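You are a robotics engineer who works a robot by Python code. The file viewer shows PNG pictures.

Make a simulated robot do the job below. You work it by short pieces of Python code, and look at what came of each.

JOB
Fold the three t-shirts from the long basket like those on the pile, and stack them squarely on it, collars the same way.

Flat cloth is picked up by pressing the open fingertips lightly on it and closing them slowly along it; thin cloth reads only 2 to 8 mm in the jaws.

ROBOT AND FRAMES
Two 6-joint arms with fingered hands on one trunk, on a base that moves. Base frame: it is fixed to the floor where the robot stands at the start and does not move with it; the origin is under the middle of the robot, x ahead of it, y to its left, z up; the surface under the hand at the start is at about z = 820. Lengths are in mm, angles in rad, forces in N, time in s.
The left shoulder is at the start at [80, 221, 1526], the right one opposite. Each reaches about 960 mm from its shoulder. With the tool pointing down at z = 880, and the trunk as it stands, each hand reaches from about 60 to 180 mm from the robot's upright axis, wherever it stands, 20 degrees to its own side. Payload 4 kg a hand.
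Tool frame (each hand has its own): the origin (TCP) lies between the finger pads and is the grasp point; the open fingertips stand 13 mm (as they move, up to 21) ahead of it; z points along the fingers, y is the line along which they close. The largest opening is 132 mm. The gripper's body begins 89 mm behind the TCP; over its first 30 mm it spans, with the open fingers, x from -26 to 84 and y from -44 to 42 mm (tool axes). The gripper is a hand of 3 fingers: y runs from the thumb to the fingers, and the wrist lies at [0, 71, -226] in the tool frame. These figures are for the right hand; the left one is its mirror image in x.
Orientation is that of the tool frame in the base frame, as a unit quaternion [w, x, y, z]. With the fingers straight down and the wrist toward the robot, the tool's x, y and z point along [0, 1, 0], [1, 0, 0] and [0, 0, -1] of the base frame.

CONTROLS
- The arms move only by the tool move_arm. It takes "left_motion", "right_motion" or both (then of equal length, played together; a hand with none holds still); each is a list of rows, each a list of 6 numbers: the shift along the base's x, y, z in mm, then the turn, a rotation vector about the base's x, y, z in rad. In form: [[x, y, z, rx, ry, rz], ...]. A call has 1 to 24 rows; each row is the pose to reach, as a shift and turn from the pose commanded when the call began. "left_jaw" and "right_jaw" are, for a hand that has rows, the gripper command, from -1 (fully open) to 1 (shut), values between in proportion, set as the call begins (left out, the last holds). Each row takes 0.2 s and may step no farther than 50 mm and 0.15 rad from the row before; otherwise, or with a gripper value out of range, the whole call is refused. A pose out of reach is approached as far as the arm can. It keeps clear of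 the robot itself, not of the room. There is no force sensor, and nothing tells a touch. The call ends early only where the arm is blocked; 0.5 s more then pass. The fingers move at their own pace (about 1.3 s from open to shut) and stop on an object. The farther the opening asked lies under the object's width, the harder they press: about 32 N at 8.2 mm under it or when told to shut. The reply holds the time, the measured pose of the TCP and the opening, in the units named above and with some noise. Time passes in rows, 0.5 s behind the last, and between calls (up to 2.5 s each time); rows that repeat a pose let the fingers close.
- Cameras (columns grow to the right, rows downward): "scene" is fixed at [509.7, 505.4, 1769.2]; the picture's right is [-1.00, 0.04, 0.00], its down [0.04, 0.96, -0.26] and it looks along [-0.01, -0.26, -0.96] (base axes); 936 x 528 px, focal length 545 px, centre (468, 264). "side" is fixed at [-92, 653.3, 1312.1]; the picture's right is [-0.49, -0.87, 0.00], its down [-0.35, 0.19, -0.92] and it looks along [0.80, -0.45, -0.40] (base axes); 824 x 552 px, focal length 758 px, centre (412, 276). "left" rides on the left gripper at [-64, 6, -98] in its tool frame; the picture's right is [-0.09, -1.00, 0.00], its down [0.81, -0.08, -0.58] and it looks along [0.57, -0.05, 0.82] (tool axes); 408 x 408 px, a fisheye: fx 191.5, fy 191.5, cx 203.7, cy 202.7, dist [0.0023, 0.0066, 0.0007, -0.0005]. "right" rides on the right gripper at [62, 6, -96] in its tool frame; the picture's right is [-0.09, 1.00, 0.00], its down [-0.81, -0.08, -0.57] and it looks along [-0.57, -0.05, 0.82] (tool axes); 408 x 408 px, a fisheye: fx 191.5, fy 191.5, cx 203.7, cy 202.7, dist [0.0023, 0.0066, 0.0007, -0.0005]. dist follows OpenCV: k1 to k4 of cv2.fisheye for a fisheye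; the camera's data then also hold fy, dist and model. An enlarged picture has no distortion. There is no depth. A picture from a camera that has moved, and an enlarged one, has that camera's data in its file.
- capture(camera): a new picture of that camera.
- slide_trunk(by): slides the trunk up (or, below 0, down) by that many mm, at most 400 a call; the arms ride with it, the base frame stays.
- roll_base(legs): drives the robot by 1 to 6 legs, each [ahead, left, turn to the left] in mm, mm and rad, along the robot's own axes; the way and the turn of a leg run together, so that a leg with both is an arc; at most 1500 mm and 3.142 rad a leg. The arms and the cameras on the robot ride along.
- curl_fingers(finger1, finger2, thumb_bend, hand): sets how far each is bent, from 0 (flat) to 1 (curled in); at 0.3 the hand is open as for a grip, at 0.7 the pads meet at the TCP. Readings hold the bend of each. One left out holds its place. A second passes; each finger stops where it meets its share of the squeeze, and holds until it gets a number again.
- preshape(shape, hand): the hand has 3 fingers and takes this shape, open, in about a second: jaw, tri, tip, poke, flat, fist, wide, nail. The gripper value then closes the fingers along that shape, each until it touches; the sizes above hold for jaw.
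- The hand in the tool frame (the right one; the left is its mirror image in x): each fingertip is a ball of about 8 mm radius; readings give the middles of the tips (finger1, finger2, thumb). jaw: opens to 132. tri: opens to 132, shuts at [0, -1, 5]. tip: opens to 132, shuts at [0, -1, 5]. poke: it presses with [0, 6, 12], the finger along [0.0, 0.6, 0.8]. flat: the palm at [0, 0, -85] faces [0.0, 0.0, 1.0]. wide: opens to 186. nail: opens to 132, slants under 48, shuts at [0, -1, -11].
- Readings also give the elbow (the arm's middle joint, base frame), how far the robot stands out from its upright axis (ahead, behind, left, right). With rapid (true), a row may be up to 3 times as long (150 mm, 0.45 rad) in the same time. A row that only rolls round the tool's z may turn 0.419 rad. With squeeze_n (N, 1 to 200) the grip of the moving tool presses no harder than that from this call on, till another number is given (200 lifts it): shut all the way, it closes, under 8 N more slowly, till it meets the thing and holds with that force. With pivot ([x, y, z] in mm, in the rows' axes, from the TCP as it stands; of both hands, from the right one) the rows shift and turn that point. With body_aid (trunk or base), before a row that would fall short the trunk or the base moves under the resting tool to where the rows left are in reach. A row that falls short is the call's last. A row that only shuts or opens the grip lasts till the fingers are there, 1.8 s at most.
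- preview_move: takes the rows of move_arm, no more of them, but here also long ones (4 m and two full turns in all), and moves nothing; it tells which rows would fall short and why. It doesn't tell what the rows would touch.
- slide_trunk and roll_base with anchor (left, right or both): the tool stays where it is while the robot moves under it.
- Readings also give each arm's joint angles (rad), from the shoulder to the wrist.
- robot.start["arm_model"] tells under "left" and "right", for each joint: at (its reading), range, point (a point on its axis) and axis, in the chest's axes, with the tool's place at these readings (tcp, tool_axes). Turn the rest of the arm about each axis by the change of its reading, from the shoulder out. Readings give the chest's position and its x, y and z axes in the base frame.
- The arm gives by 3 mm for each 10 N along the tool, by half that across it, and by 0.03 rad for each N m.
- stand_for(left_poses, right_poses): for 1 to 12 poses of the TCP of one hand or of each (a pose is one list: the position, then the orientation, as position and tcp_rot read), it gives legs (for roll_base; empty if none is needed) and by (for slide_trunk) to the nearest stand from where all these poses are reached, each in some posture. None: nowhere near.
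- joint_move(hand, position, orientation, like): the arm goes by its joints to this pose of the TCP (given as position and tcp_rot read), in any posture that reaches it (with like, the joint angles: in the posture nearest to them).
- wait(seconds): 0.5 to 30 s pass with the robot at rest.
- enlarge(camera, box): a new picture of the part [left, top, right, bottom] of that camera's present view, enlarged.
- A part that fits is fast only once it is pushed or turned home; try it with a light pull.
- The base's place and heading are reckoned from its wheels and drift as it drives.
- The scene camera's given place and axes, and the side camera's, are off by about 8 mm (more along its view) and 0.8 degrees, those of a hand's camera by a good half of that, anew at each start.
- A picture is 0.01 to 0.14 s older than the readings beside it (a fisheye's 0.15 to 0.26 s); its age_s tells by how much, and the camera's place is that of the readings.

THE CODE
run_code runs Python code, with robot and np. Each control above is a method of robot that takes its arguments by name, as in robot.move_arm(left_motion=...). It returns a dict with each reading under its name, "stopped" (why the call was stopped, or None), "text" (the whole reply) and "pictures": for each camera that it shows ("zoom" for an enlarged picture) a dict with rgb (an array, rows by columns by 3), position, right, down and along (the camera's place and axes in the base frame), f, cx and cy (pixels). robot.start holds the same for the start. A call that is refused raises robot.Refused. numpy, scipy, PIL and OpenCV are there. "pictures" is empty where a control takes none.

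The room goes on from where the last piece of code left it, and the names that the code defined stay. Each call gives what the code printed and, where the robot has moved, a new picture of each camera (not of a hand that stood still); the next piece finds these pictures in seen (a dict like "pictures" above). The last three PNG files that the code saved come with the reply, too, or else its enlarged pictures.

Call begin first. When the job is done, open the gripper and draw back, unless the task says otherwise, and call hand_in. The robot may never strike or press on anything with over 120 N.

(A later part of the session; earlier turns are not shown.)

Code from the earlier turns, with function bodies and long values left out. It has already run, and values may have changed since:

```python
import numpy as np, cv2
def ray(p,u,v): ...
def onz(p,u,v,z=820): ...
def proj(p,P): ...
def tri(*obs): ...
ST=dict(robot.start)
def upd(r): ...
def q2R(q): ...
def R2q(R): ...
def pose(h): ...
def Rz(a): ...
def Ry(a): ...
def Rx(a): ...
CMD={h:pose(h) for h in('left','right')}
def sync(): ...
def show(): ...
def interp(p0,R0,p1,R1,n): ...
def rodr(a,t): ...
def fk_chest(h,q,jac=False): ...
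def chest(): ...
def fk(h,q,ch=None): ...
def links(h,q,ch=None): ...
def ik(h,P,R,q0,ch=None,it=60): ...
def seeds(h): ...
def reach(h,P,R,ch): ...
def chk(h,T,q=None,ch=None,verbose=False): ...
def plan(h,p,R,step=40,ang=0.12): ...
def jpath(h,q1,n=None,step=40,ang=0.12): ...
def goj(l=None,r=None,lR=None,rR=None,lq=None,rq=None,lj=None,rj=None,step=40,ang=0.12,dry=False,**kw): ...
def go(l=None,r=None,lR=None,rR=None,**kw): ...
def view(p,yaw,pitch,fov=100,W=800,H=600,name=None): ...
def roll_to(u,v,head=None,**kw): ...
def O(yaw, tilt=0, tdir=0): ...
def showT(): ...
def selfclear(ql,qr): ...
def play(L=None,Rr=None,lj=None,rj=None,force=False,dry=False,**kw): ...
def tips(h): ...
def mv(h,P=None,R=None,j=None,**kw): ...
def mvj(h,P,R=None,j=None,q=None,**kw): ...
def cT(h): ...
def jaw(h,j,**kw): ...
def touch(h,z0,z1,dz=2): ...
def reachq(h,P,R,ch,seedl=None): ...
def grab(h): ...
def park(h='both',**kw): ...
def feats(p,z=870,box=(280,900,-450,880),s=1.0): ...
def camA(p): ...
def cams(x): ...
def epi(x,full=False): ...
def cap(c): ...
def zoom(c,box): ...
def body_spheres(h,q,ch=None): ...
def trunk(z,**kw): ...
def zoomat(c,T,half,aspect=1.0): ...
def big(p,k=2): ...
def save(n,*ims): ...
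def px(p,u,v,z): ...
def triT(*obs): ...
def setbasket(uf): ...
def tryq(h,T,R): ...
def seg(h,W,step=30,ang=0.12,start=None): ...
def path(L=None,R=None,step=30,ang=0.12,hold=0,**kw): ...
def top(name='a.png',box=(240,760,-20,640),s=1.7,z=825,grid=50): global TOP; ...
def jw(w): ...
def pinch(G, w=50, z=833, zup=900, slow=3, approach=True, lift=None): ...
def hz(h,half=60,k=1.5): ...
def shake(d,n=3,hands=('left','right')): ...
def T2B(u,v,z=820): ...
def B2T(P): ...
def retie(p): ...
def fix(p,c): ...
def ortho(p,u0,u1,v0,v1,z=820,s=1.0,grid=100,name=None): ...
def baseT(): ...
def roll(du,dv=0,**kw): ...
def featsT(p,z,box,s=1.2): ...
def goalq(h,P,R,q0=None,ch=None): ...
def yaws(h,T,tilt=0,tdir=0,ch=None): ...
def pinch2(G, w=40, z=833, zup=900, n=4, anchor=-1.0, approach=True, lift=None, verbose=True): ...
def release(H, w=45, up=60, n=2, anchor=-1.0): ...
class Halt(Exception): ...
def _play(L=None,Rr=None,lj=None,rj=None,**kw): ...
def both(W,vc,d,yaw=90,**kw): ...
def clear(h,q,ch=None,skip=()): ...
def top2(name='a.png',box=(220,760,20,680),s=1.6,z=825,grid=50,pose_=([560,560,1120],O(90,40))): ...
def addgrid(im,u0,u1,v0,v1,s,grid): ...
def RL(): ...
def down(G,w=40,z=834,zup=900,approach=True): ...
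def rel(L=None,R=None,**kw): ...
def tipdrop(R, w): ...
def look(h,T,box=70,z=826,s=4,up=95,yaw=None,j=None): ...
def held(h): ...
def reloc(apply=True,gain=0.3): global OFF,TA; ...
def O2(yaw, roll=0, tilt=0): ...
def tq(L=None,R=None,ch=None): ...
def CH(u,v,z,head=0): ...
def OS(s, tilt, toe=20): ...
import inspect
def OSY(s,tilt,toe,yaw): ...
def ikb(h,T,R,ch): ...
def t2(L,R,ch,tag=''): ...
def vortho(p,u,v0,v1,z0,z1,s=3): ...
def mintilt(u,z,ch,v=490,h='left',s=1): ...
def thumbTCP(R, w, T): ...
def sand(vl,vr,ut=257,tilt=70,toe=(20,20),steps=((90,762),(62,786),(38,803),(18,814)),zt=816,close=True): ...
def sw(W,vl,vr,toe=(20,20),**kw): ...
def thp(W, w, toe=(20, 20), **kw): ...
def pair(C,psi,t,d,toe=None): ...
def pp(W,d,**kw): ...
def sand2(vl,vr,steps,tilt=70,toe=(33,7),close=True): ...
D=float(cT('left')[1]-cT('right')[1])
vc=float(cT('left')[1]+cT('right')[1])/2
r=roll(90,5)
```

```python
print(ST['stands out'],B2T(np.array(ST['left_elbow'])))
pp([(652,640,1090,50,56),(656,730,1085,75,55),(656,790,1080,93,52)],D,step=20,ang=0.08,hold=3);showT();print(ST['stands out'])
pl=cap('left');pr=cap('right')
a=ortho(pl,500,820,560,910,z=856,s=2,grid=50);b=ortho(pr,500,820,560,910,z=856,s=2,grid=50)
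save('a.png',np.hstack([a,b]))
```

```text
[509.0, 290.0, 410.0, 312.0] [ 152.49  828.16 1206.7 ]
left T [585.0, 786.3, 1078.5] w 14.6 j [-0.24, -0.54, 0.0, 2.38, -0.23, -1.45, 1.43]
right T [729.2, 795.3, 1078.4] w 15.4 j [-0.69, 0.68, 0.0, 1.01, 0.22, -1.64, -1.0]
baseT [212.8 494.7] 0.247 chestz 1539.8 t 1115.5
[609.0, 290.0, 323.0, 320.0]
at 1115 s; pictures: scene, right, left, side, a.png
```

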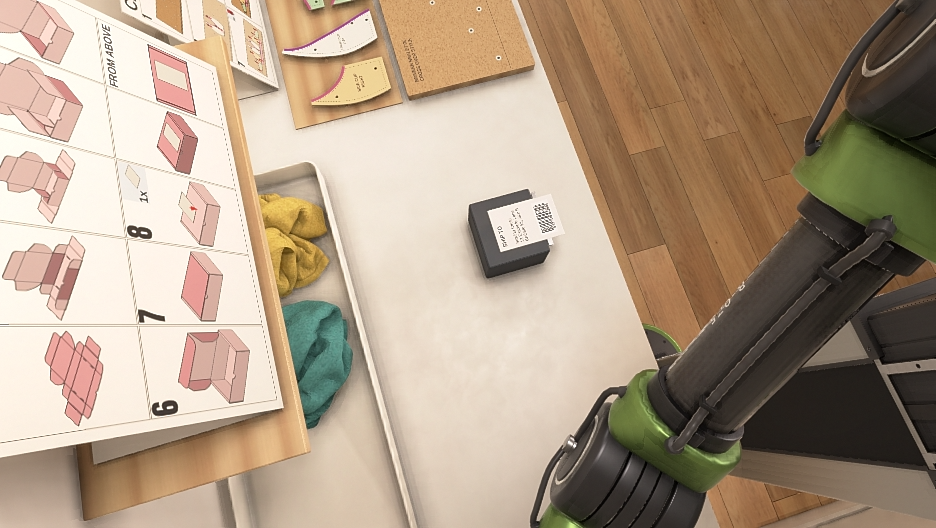

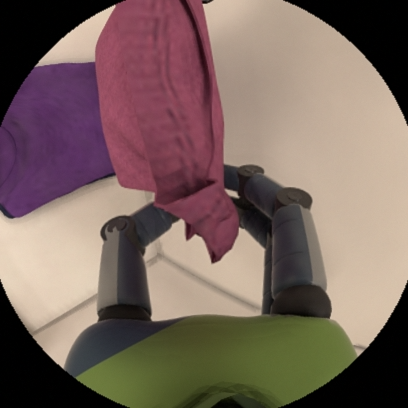

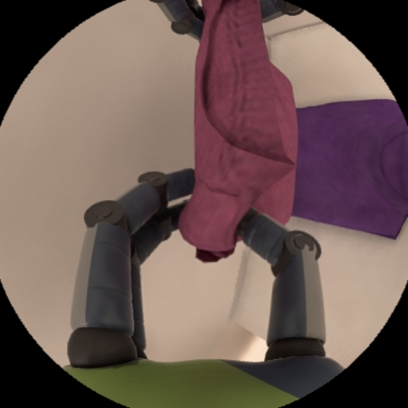

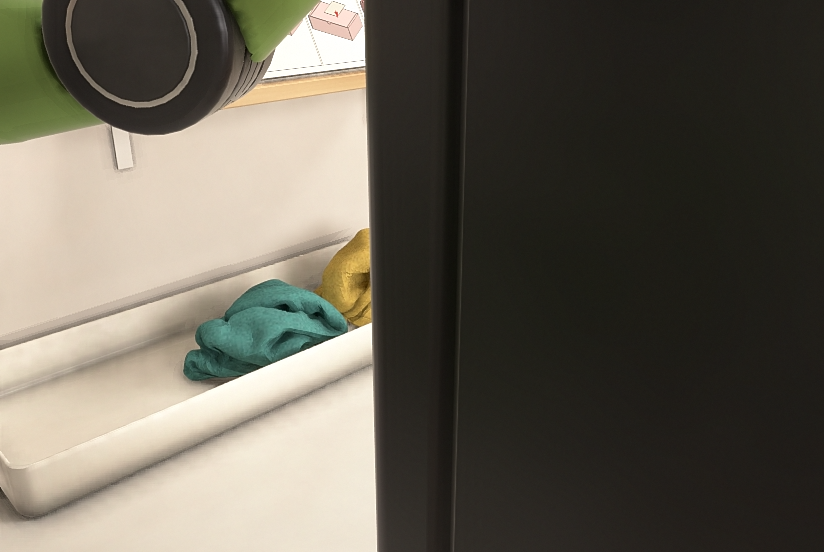

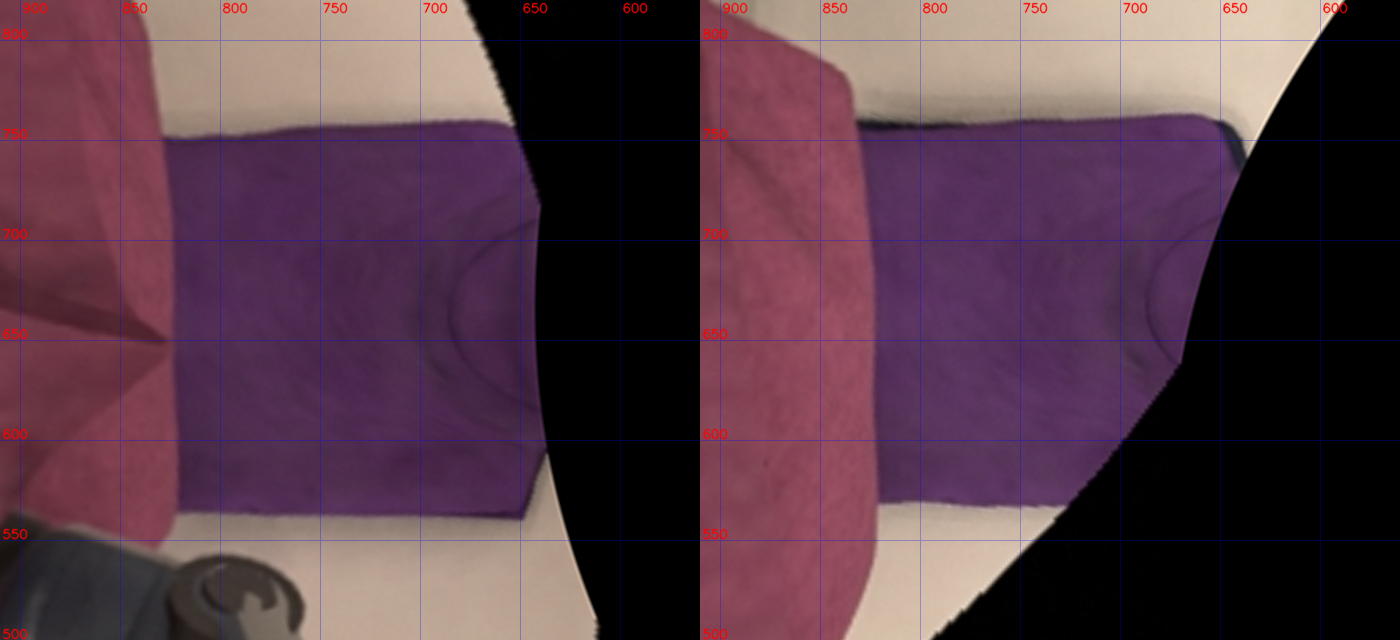

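```python
pp([(661,830,1078,93,50)],D,step=15,hold=2)
trunk(1500);showT()
pp([(661,830,1032,93,50),(661,795,1005,93,48),(661,752,965,93,45)],D,step=10,hold=2);showT()
pl=cap('left');pr=cap('right')
a=ortho(pl,500,820,560,910,z=858,s=2,grid=50);b=ortho(pr,500,820,560,910,z=858,s=2,grid=50)
save('a.png',np.hstack([a,b]))
```

```text
left T [590.6, 824.6, 1037.6] w 14.6 j [0.01, -0.55, 0.0, 2.38, -0.1, -1.4, 1.19]
right T [734.5, 834.1, 1037.5] w 15.4 j [-0.74, 0.82, 0.0, 0.75, 0.19, -1.54, -0.97]
baseT [212.8 494.7] 0.247 chestz 1500.5 t 1118.2
left T [590.6, 748.0, 965.2] w 14.6 j [-0.31, -0.53, 0.0, 2.19, -0.15, -1.26, 1.56]
right T [733.1, 755.1, 965.1] w 15.4 j [-0.67, 0.66, 0.0, 0.86, 0.12, -1.55, -1.04]
baseT [212.8 494.7] 0.247 chestz 1500.4 t 1121.4
at 1122 s; pictures: scene, right, left, side, a.png
```

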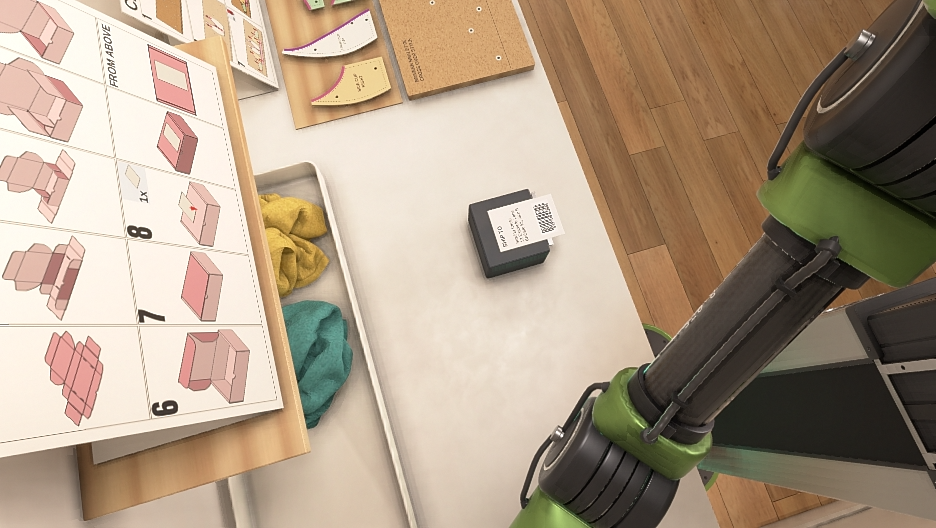

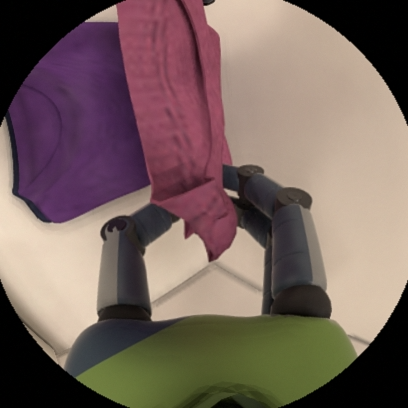

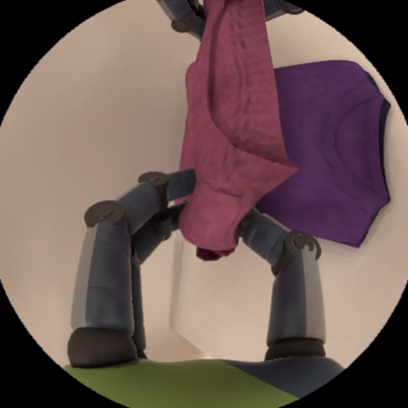

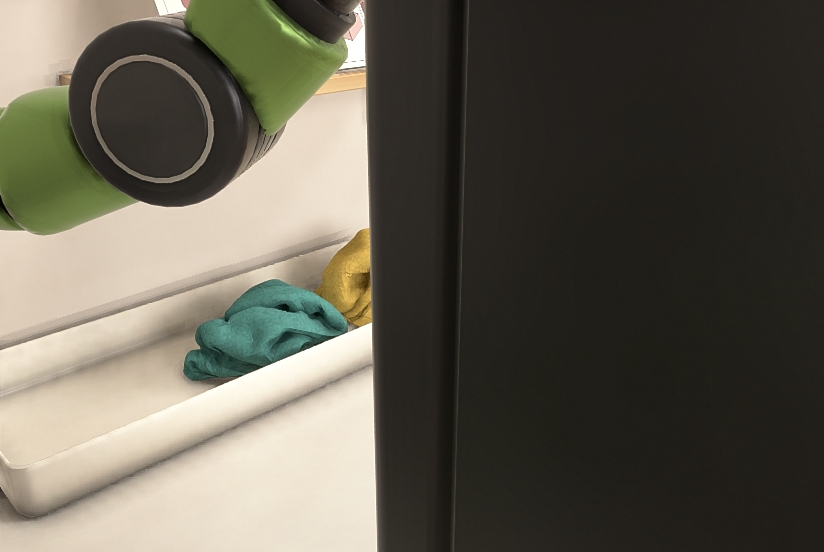

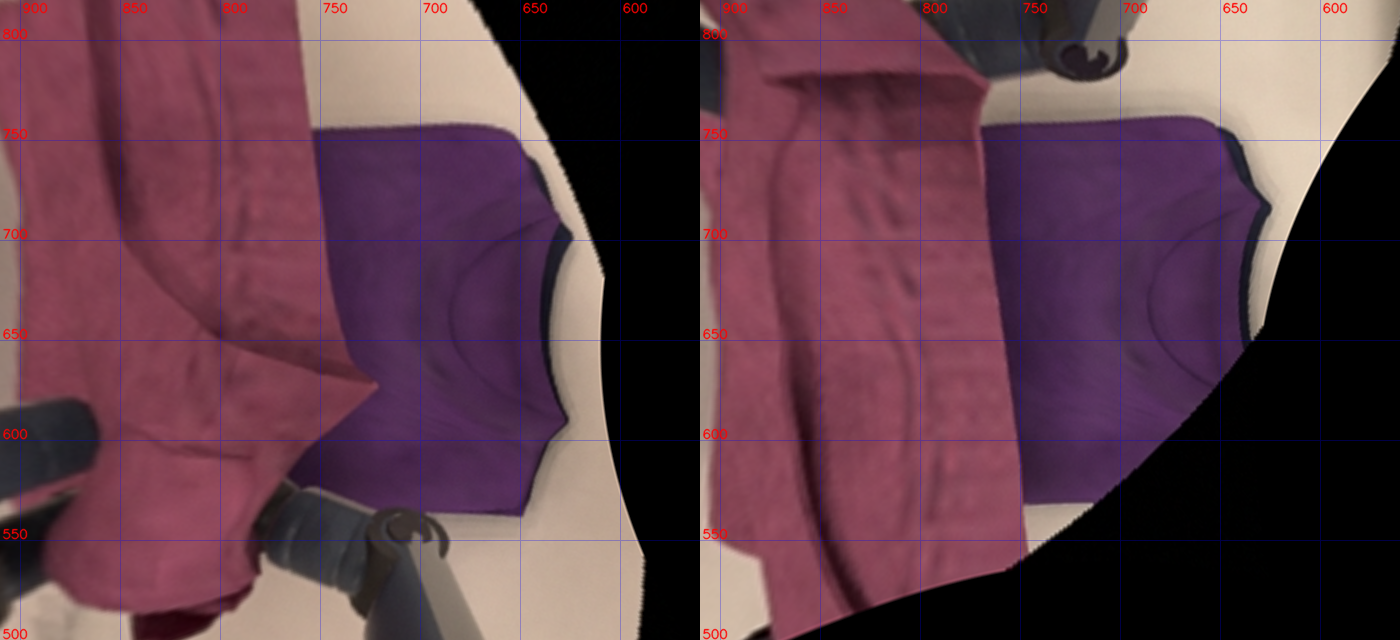

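```python
pp([(661,714,918,93,42),(661,693,884,93,38)],D,step=8,hold=2)
th={h:tips(h)[2] for h in('left','right')};print(th)
RR={h:CMD[h][1] for h in th}
def tmove(offs,w,**kw):
    W={h:[(thumbTCP(RR[h],w,th[h]+o),RR[h]) for o in offs] for h in th}
    return path(W['left'],W['right'],lj=jw(w),rj=jw(w),**kw)
tmove([[0,0,0]],24);tmove([[0,0,0]],42,hold=1)
save('b.png',np.hstack([cap('left')['rgb'],cap('right')['rgb']]))
tmove([[0,-40,0],[0,-72,3]],42,step=8)
save('c.png',np.hstack([cap('left')['rgb'],cap('right')['rgb']]))
tmove([[0,-80,40],[0,-40,130]],42,step=20,hold=2)
pl=cap('left');pr=cap('right')
a=ortho(pl,500,820,560,910,z=875,s=2,grid=50);b=ortho(pr,500,820,560,910,z=875,s=2,grid=50)
save('a.png',np.hstack([a,b]))
```

```text
{'left': array([588.51, 682.5 , 879.79]), 'right': array([731.1 , 689.36, 880.  ])}
at 1135 s; pictures: scene, right, left, side, b.png, c.png, a.png
```

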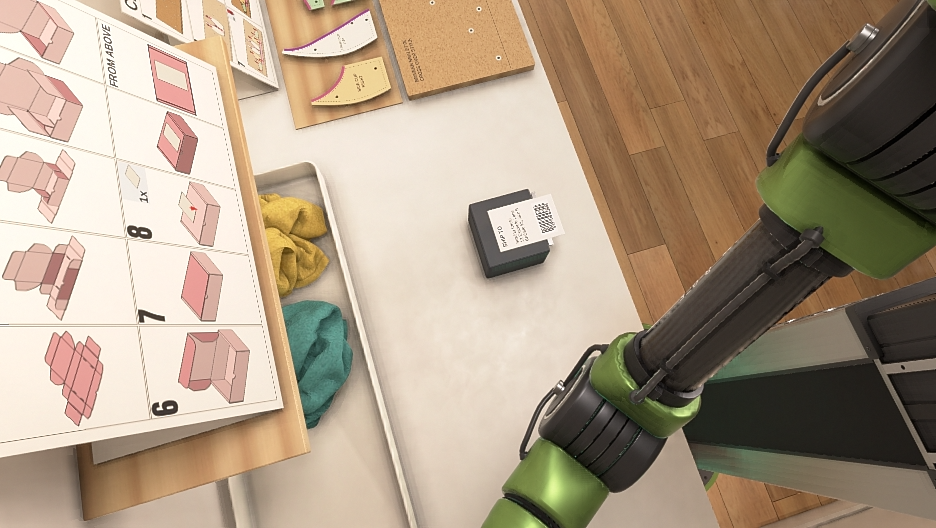

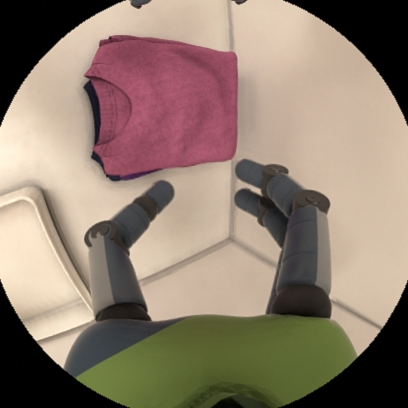

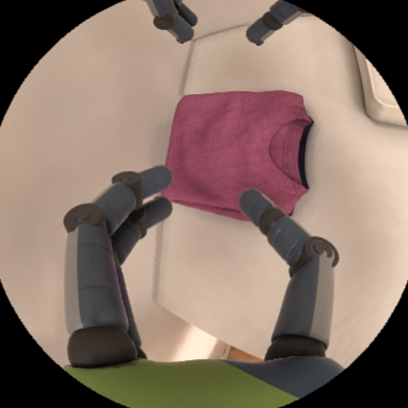

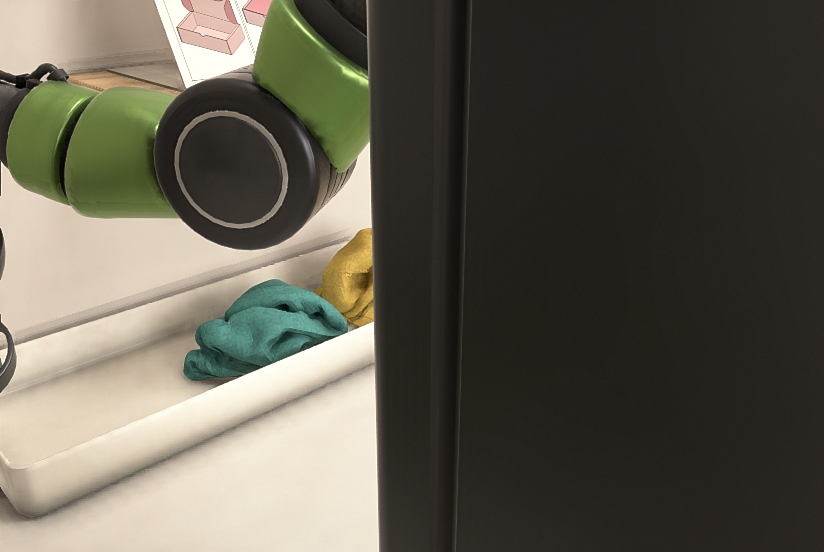

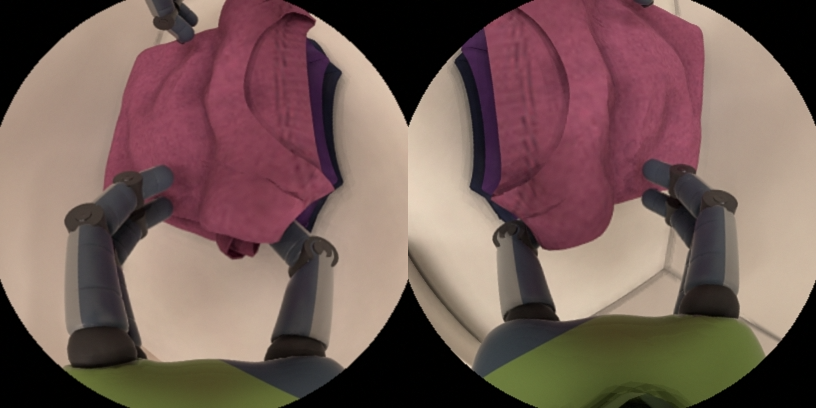

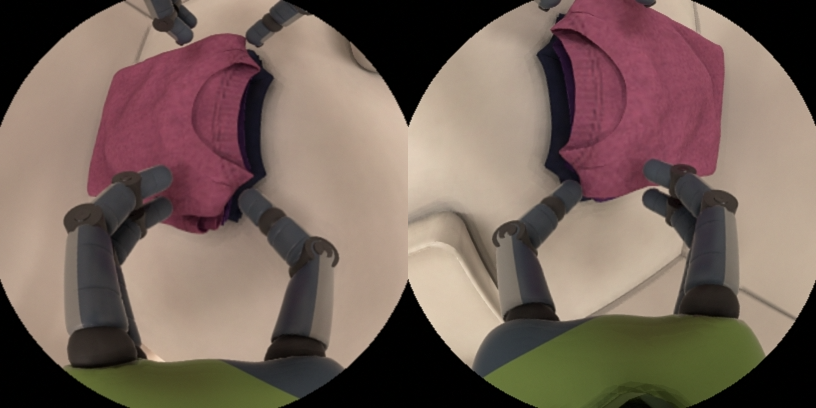

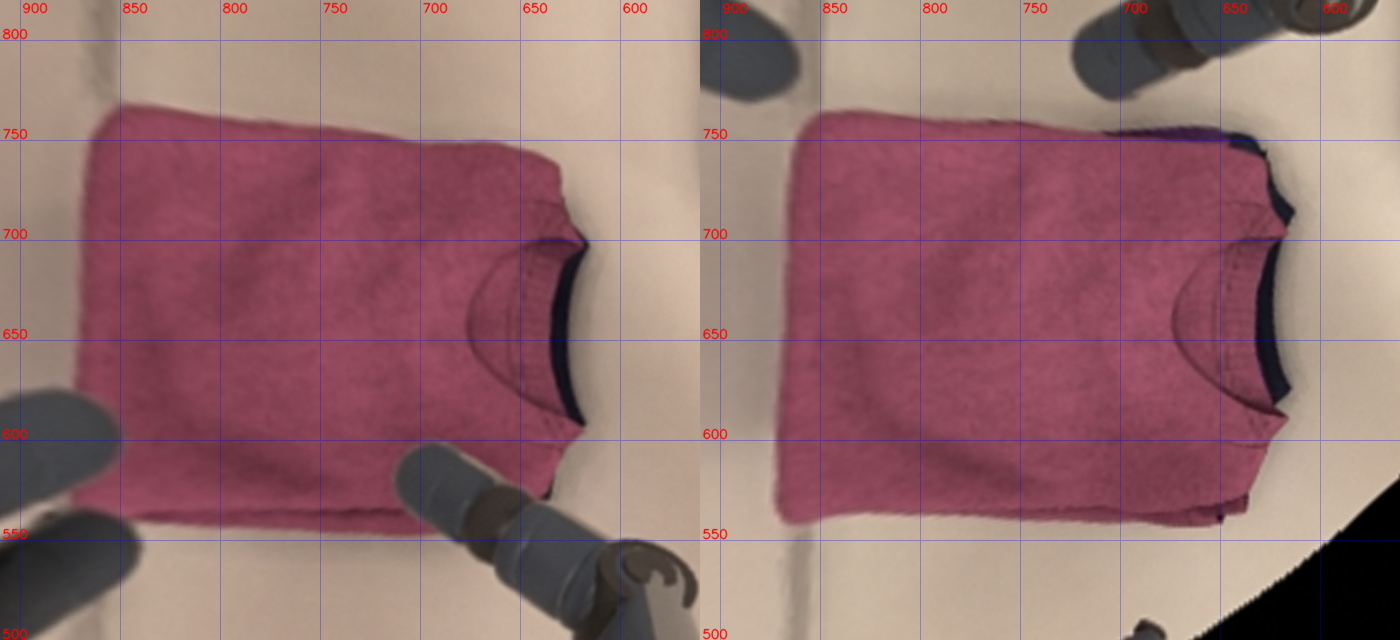

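```python
roll(-160,0);roll(0,-150)
park('both',lj=-1,rj=-1);RL();showT()
mvj('left',[470,600,960],O(90,60,35))
upd(robot.wait(seconds=0.5))
save('b.png',big(zoomat('left',[660,740,860],75),2))
park('left')
save('c.png',zoomat('side',[850,100,880],130)['rgb'])
top(box=(700,1000,-200,400),s=1.6,z=890)
```

```text
Traceback (most recent call last):
  File "code23", line 5, in park
    return goj(lq=PARK['left'] if h in('left','both') else None,rq=PARK['right'] if h in('right','both') else None,step=48,ang=0.14,**kw)
  File "code7", line 15, in goj
    return play(T.get('left'),T.get('right'),lj,rj,**kw)
  File "code16", line 35, in play
    return _play(L,Rr,lj,rj,**kw)
  File "code50", line 13, in _play
    if 'every row is in reach' not in pv: raise Halt('preview (chunk %d): '%s+pv['text'][:330])
                                          ^^^^^^^^^^^^^^^^^^^^^^^^^^^^^^^^^^^^^^^^^^^^^^^^^^^^^
Halt: preview (chunk 0): right hand would fall short: row 23, 24 (row 23: joint 5 at its end (1 is at the shoulder); short by 22.0 mm and 4.852 rad; another posture of the arm reaches the last pose; with body_aid the robot looks for a place from which the rows are in reach)
left fingertips at the last pose, as now bent (base frame): [[366.0, 803.0, 1007
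at 1140 s; pictures: scene, right, left, side
```

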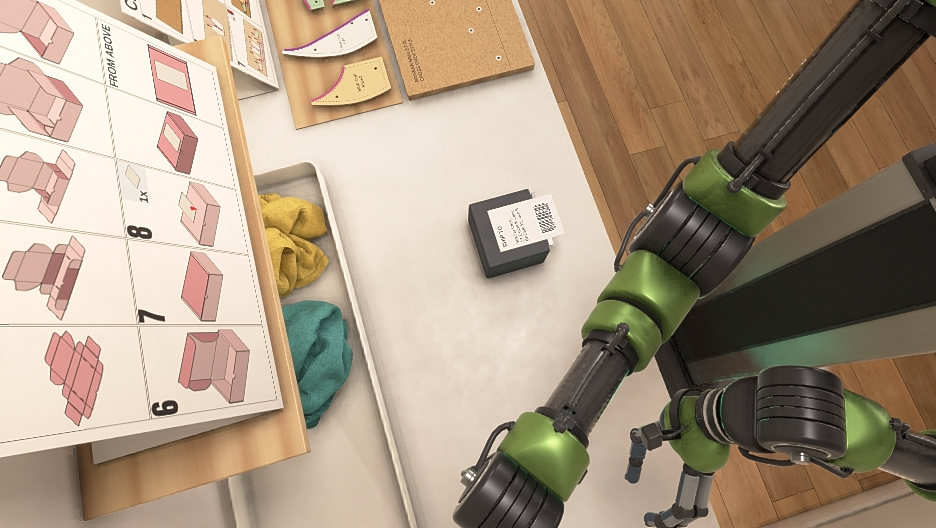

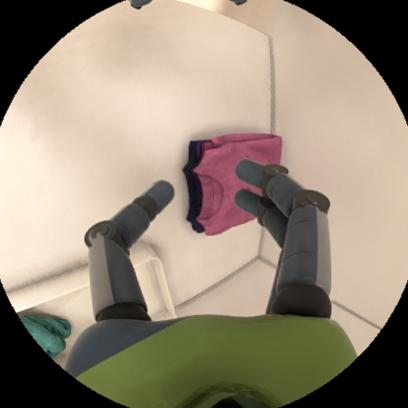

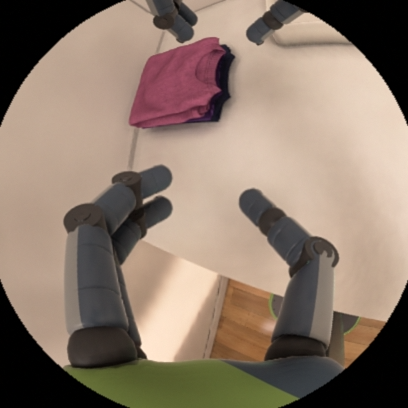

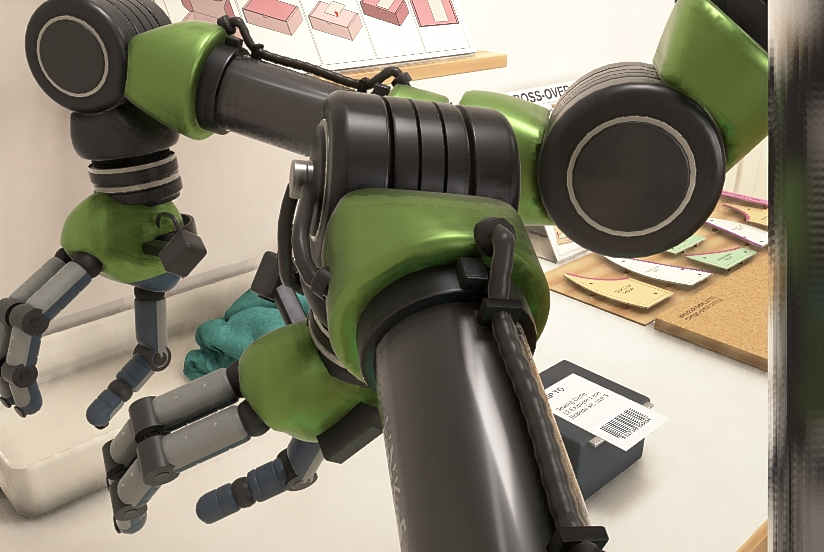

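```python
src=inspect.getsource(_play).replace('range(0,n,24)','range(0,n,20)').replace('s+24','s+20');exec(src,globals())
park('both',lj=-1,rj=-1);RL();showT()
mvj('left',[470,600,960],O(90,60,35))
upd(robot.wait(seconds=0.5))
save('b.png',big(zoomat('left',[660,740,860],75),2))
park('left')
save('c.png',zoomat('side',[850,100,880],130)['rgb'])
top(box=(700,1000,-200,400),s=1.6,z=890)
```

```text
reloc [-7.16, -4.353, -0.011] inl 33
left T [553.1, 695.1, 1003.2] w 131.3 j [0.42, -0.16, 0.0, 2.06, 0.6, -1.5, 1.2]
right T [526.0, -126.2, 1056.9] w 131.4 j [0.82, -0.02, 0.0, 2.05, 0.87, -1.7, 1.23]
baseT [ 57.9 347.9] 0.241 chestz 1500.4 t 1149.5
at 1154 s; pictures: scene, right, left, side, b.png, c.png, a.png
```

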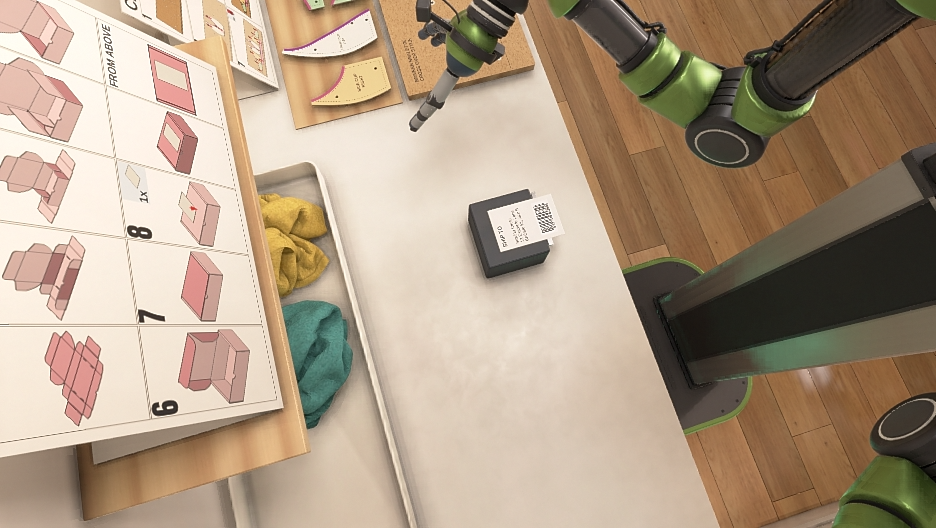

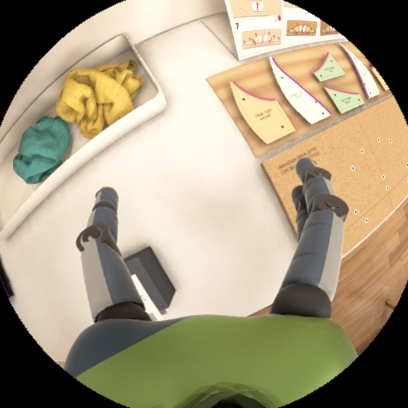

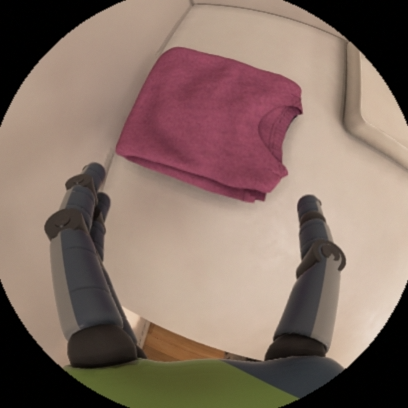

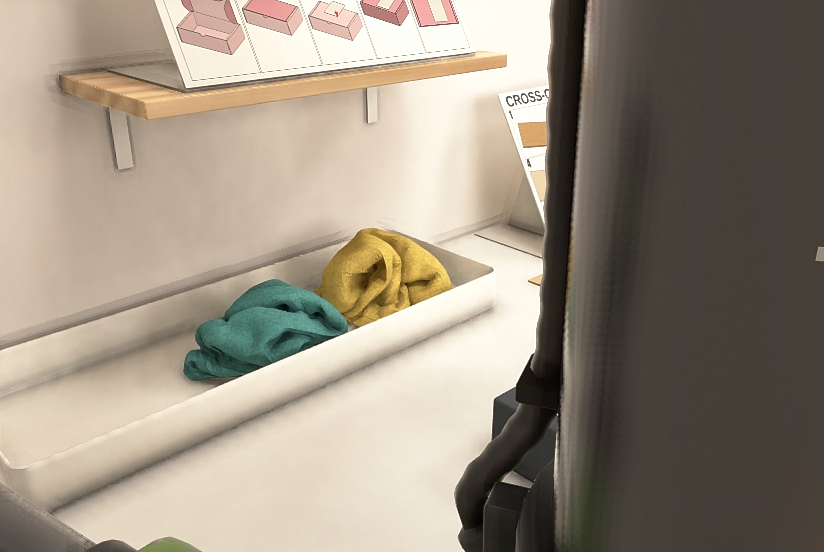

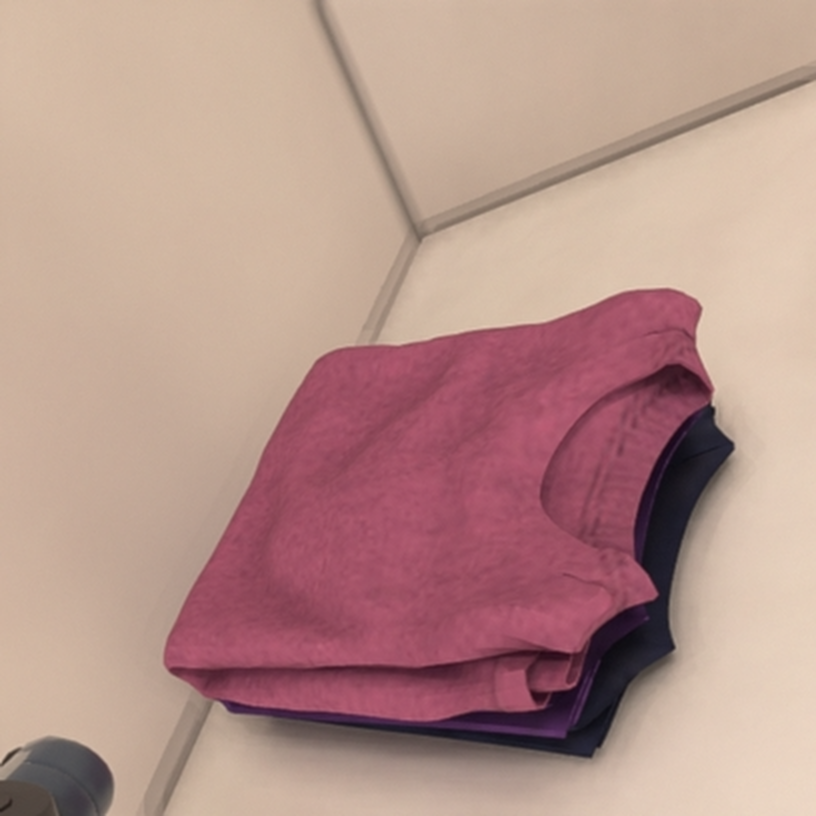

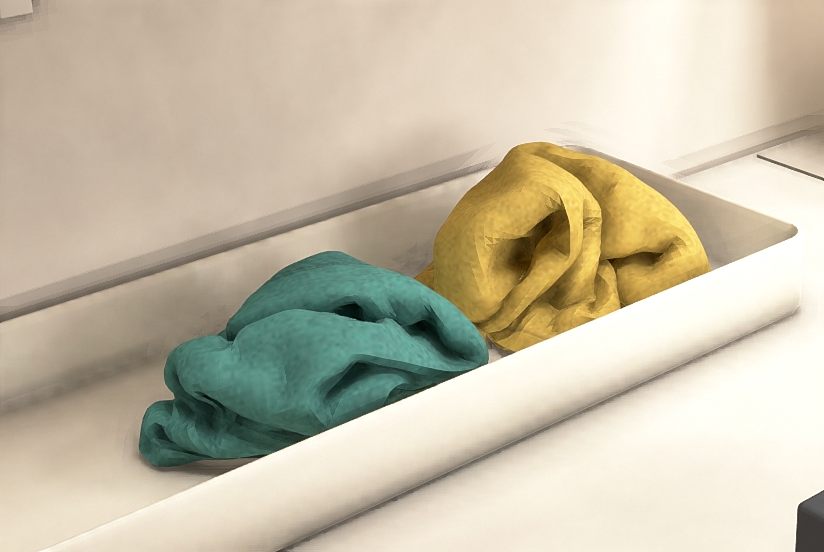

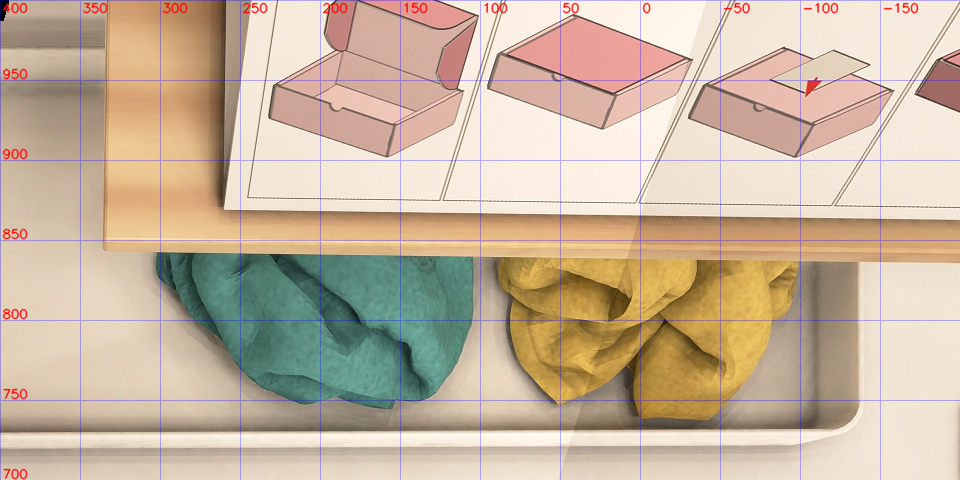

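```python
roll(70,0)
mvj('right',[740,195,1010],O(-90,45))
upd(robot.wait(seconds=0.5));showT()
pr=cap('right');zr=zoomat('right',[830,200,880],85);zs=zoomat('scene',[810,200,890],80)
save('a.png',big(zr,2));save('b.png',zs['rgb'])
save('c.png',ortho(zr,700,980,60,340,z=890,s=2.5,grid=50))
```

```text
left T [622.9, 694.7, 1003.3] w 131.3 j [0.42, -0.16, 0.0, 2.07, 0.6, -1.51, 1.2]
right T [741.5, 195.0, 1008.9] w 131.4 j [0.0, -0.01, 0.0, 1.82, 0.77, -1.16, 1.2]
baseT [127.2 347.2] 0.239 chestz 1501.0 t 1159.1
at 1159 s; pictures: scene, right, left, side, a.png, b.png, c.png
```

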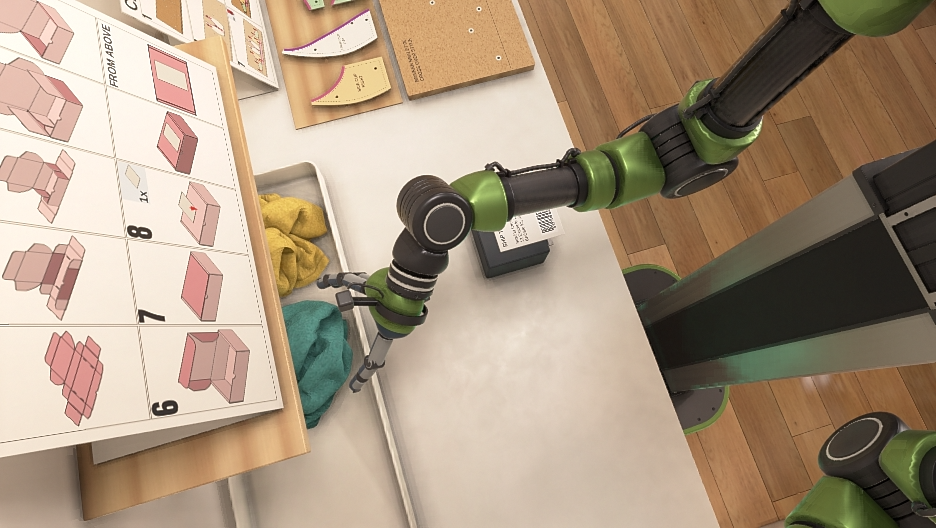

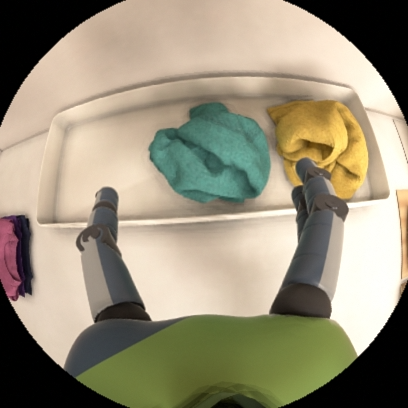

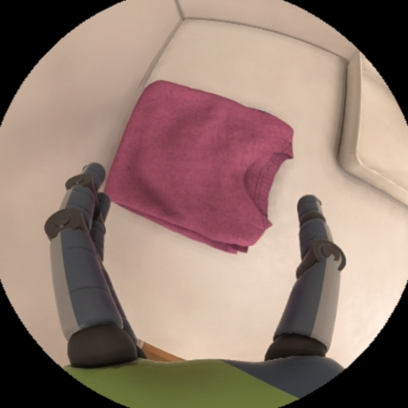

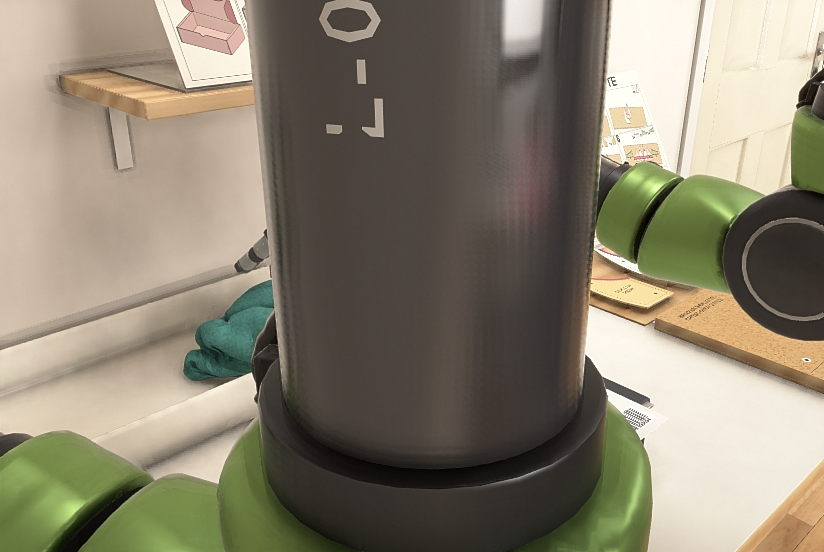

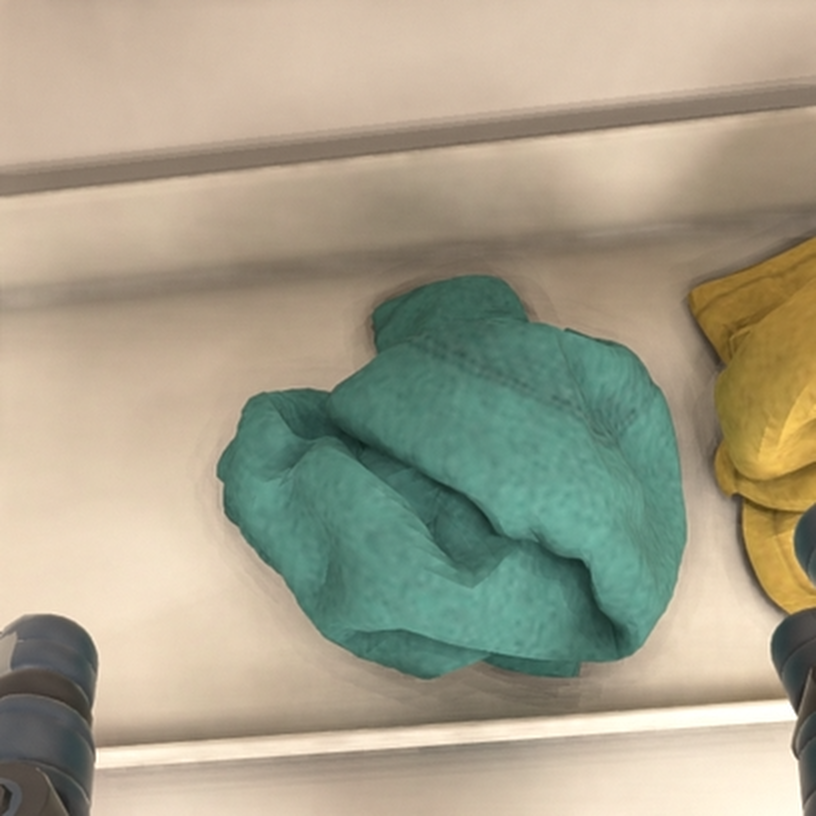

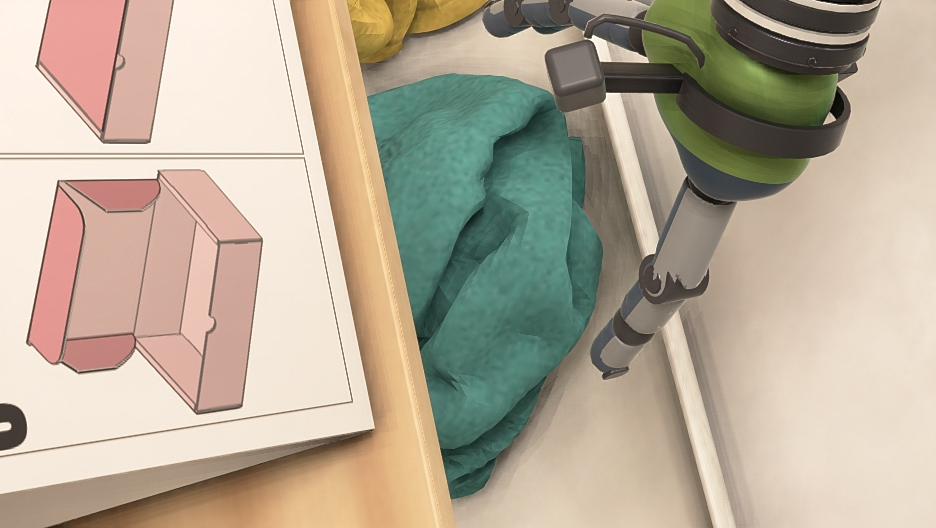

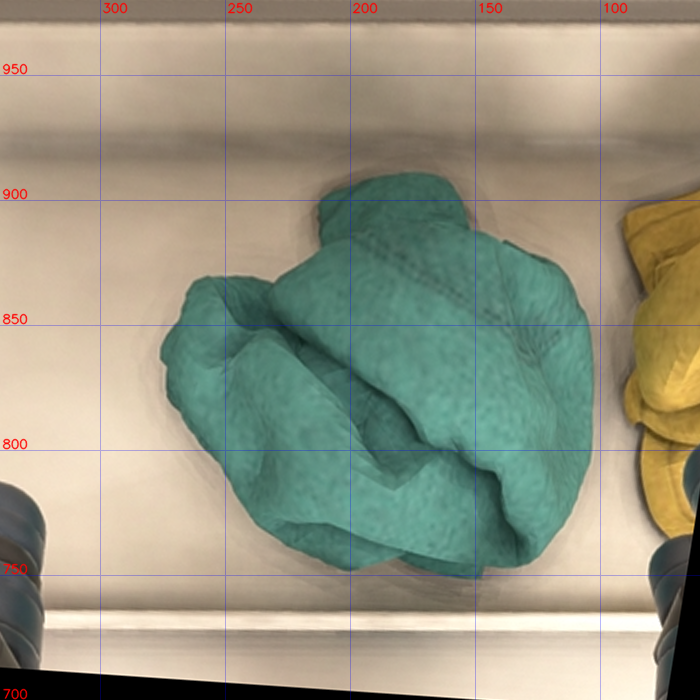

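```python
print(triT((zr,478/2,586/2),(zs,527,208)),triT((zr,590/2,562/2),(zs,497,140)))
path(R=[([815,170,950],O(-90,40))],rj=jw(66),step=30,hold=2)
path(R=[([842,170,878],O(-90,40))],step=12)
jaw('right',0.5);jaw('right',1);upd(robot.wait(seconds=0.6));print(held('right'))
path(R=[([830,175,960],O(-90,45)),([790,190,1030],O(-90,52)),([720,215,1080],O(-90,58))],step=20)
print(held('right'))
path(R=[([690,240,1230],O(-90,65))],step=25,hold=2);showT()
```

```text
(array([777.3, 182. , 903.4]), array([3., 3.])) (array([779.3, 147.8, 917.5]), array([3.4, 3.4]))
24.2
clearance (-14, 'cam', 'shelf', 'right', 8) self (273, 'elbow', 'elbow', 12) margin 0.53
Traceback (most recent call last):
  File "code131", line 5, in <module>
    path(R=[([830,175,960],O(-90,45)),([790,190,1030],O(-90,52)),([720,215,1080],O(-90,58))],step=20)
    ~~~~^^^^^^^^^^^^^^^^^^^^^^^^^^^^^^^^^^^^^^^^^^^^^^^^^^^^^^^^^^^^^^^^^^^^^^^^^^^^^^^^^^^^^^^^^^^^^
  File "code34", line 15, in path
    return play(T.get('left'),T.get('right'),**kw)
  File "code16", line 34, in play
    if (w[0]<0 or sw[0]<-15) and not force: raise Exception('collision')
                                            ^^^^^^^^^^^^^^^^^^^^^^^^^^^^
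Exception: collision
at 1165 s; pictures: scene, right, side
```

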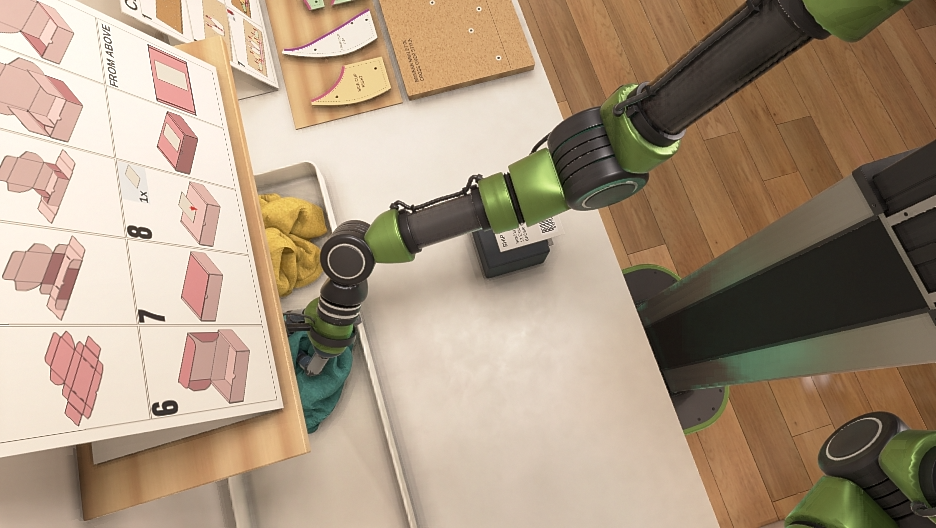

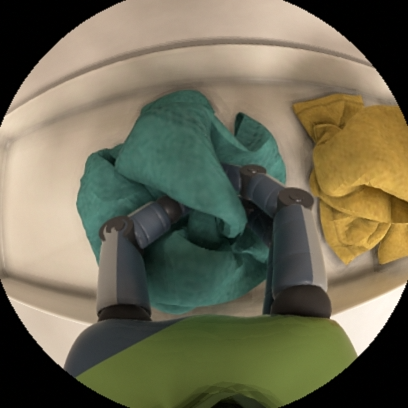

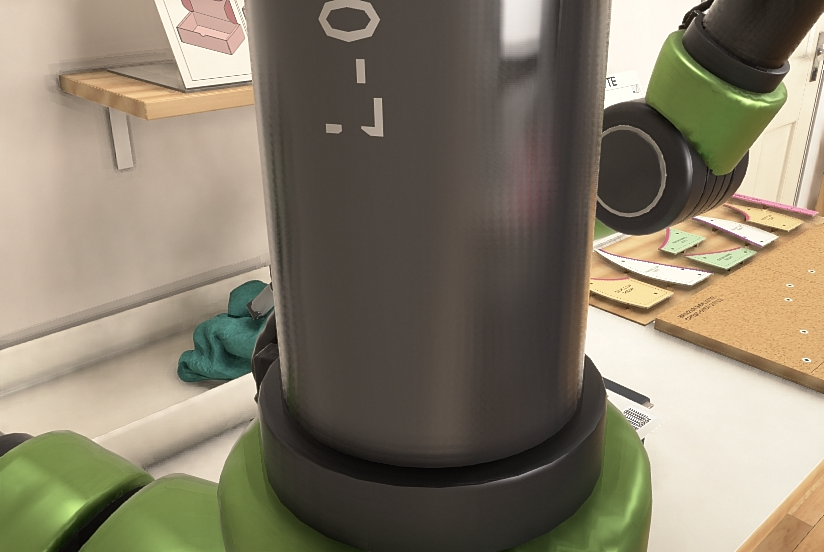

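```python
path(R=[([830,180,955],O(-90,45)),([815,440,985],O(-90,48))],step=25)
path(R=[([790,450,1150],O(-90,60)),([760,450,1280],O(-90,72))],step=25)
trunk(1578)
print(held('right'));showT()
mv('right',[600,400,1400],O(-90,78),step=25,hold=3);showT()
```

```text
23.3
left T [622.9, 695.4, 1081.4] w 131.3 j [0.42, -0.16, 0.0, 2.08, 0.6, -1.51, 1.21]
right T [760.8, 452.3, 1358.2] w 16.0 j [-0.65, 0.29, 0.0, 2.01, 0.09, -0.98, 1.71]
baseT [127.2 347.2] 0.239 chestz 1577.6 t 1174.2
left T [623.1, 695.6, 1081.6] w 131.3 j [0.42, -0.16, 0.0, 2.08, 0.6, -1.51, 1.2]
right T [598.0, 399.3, 1401.0] w 16.0 j [-0.88, -0.04, 0.0, 2.51, -0.19, -1.06, 1.83]
baseT [127.2 347.2] 0.239 chestz 1576.7 t 1177.3
at 1177 s; pictures: scene, right, left, side
```

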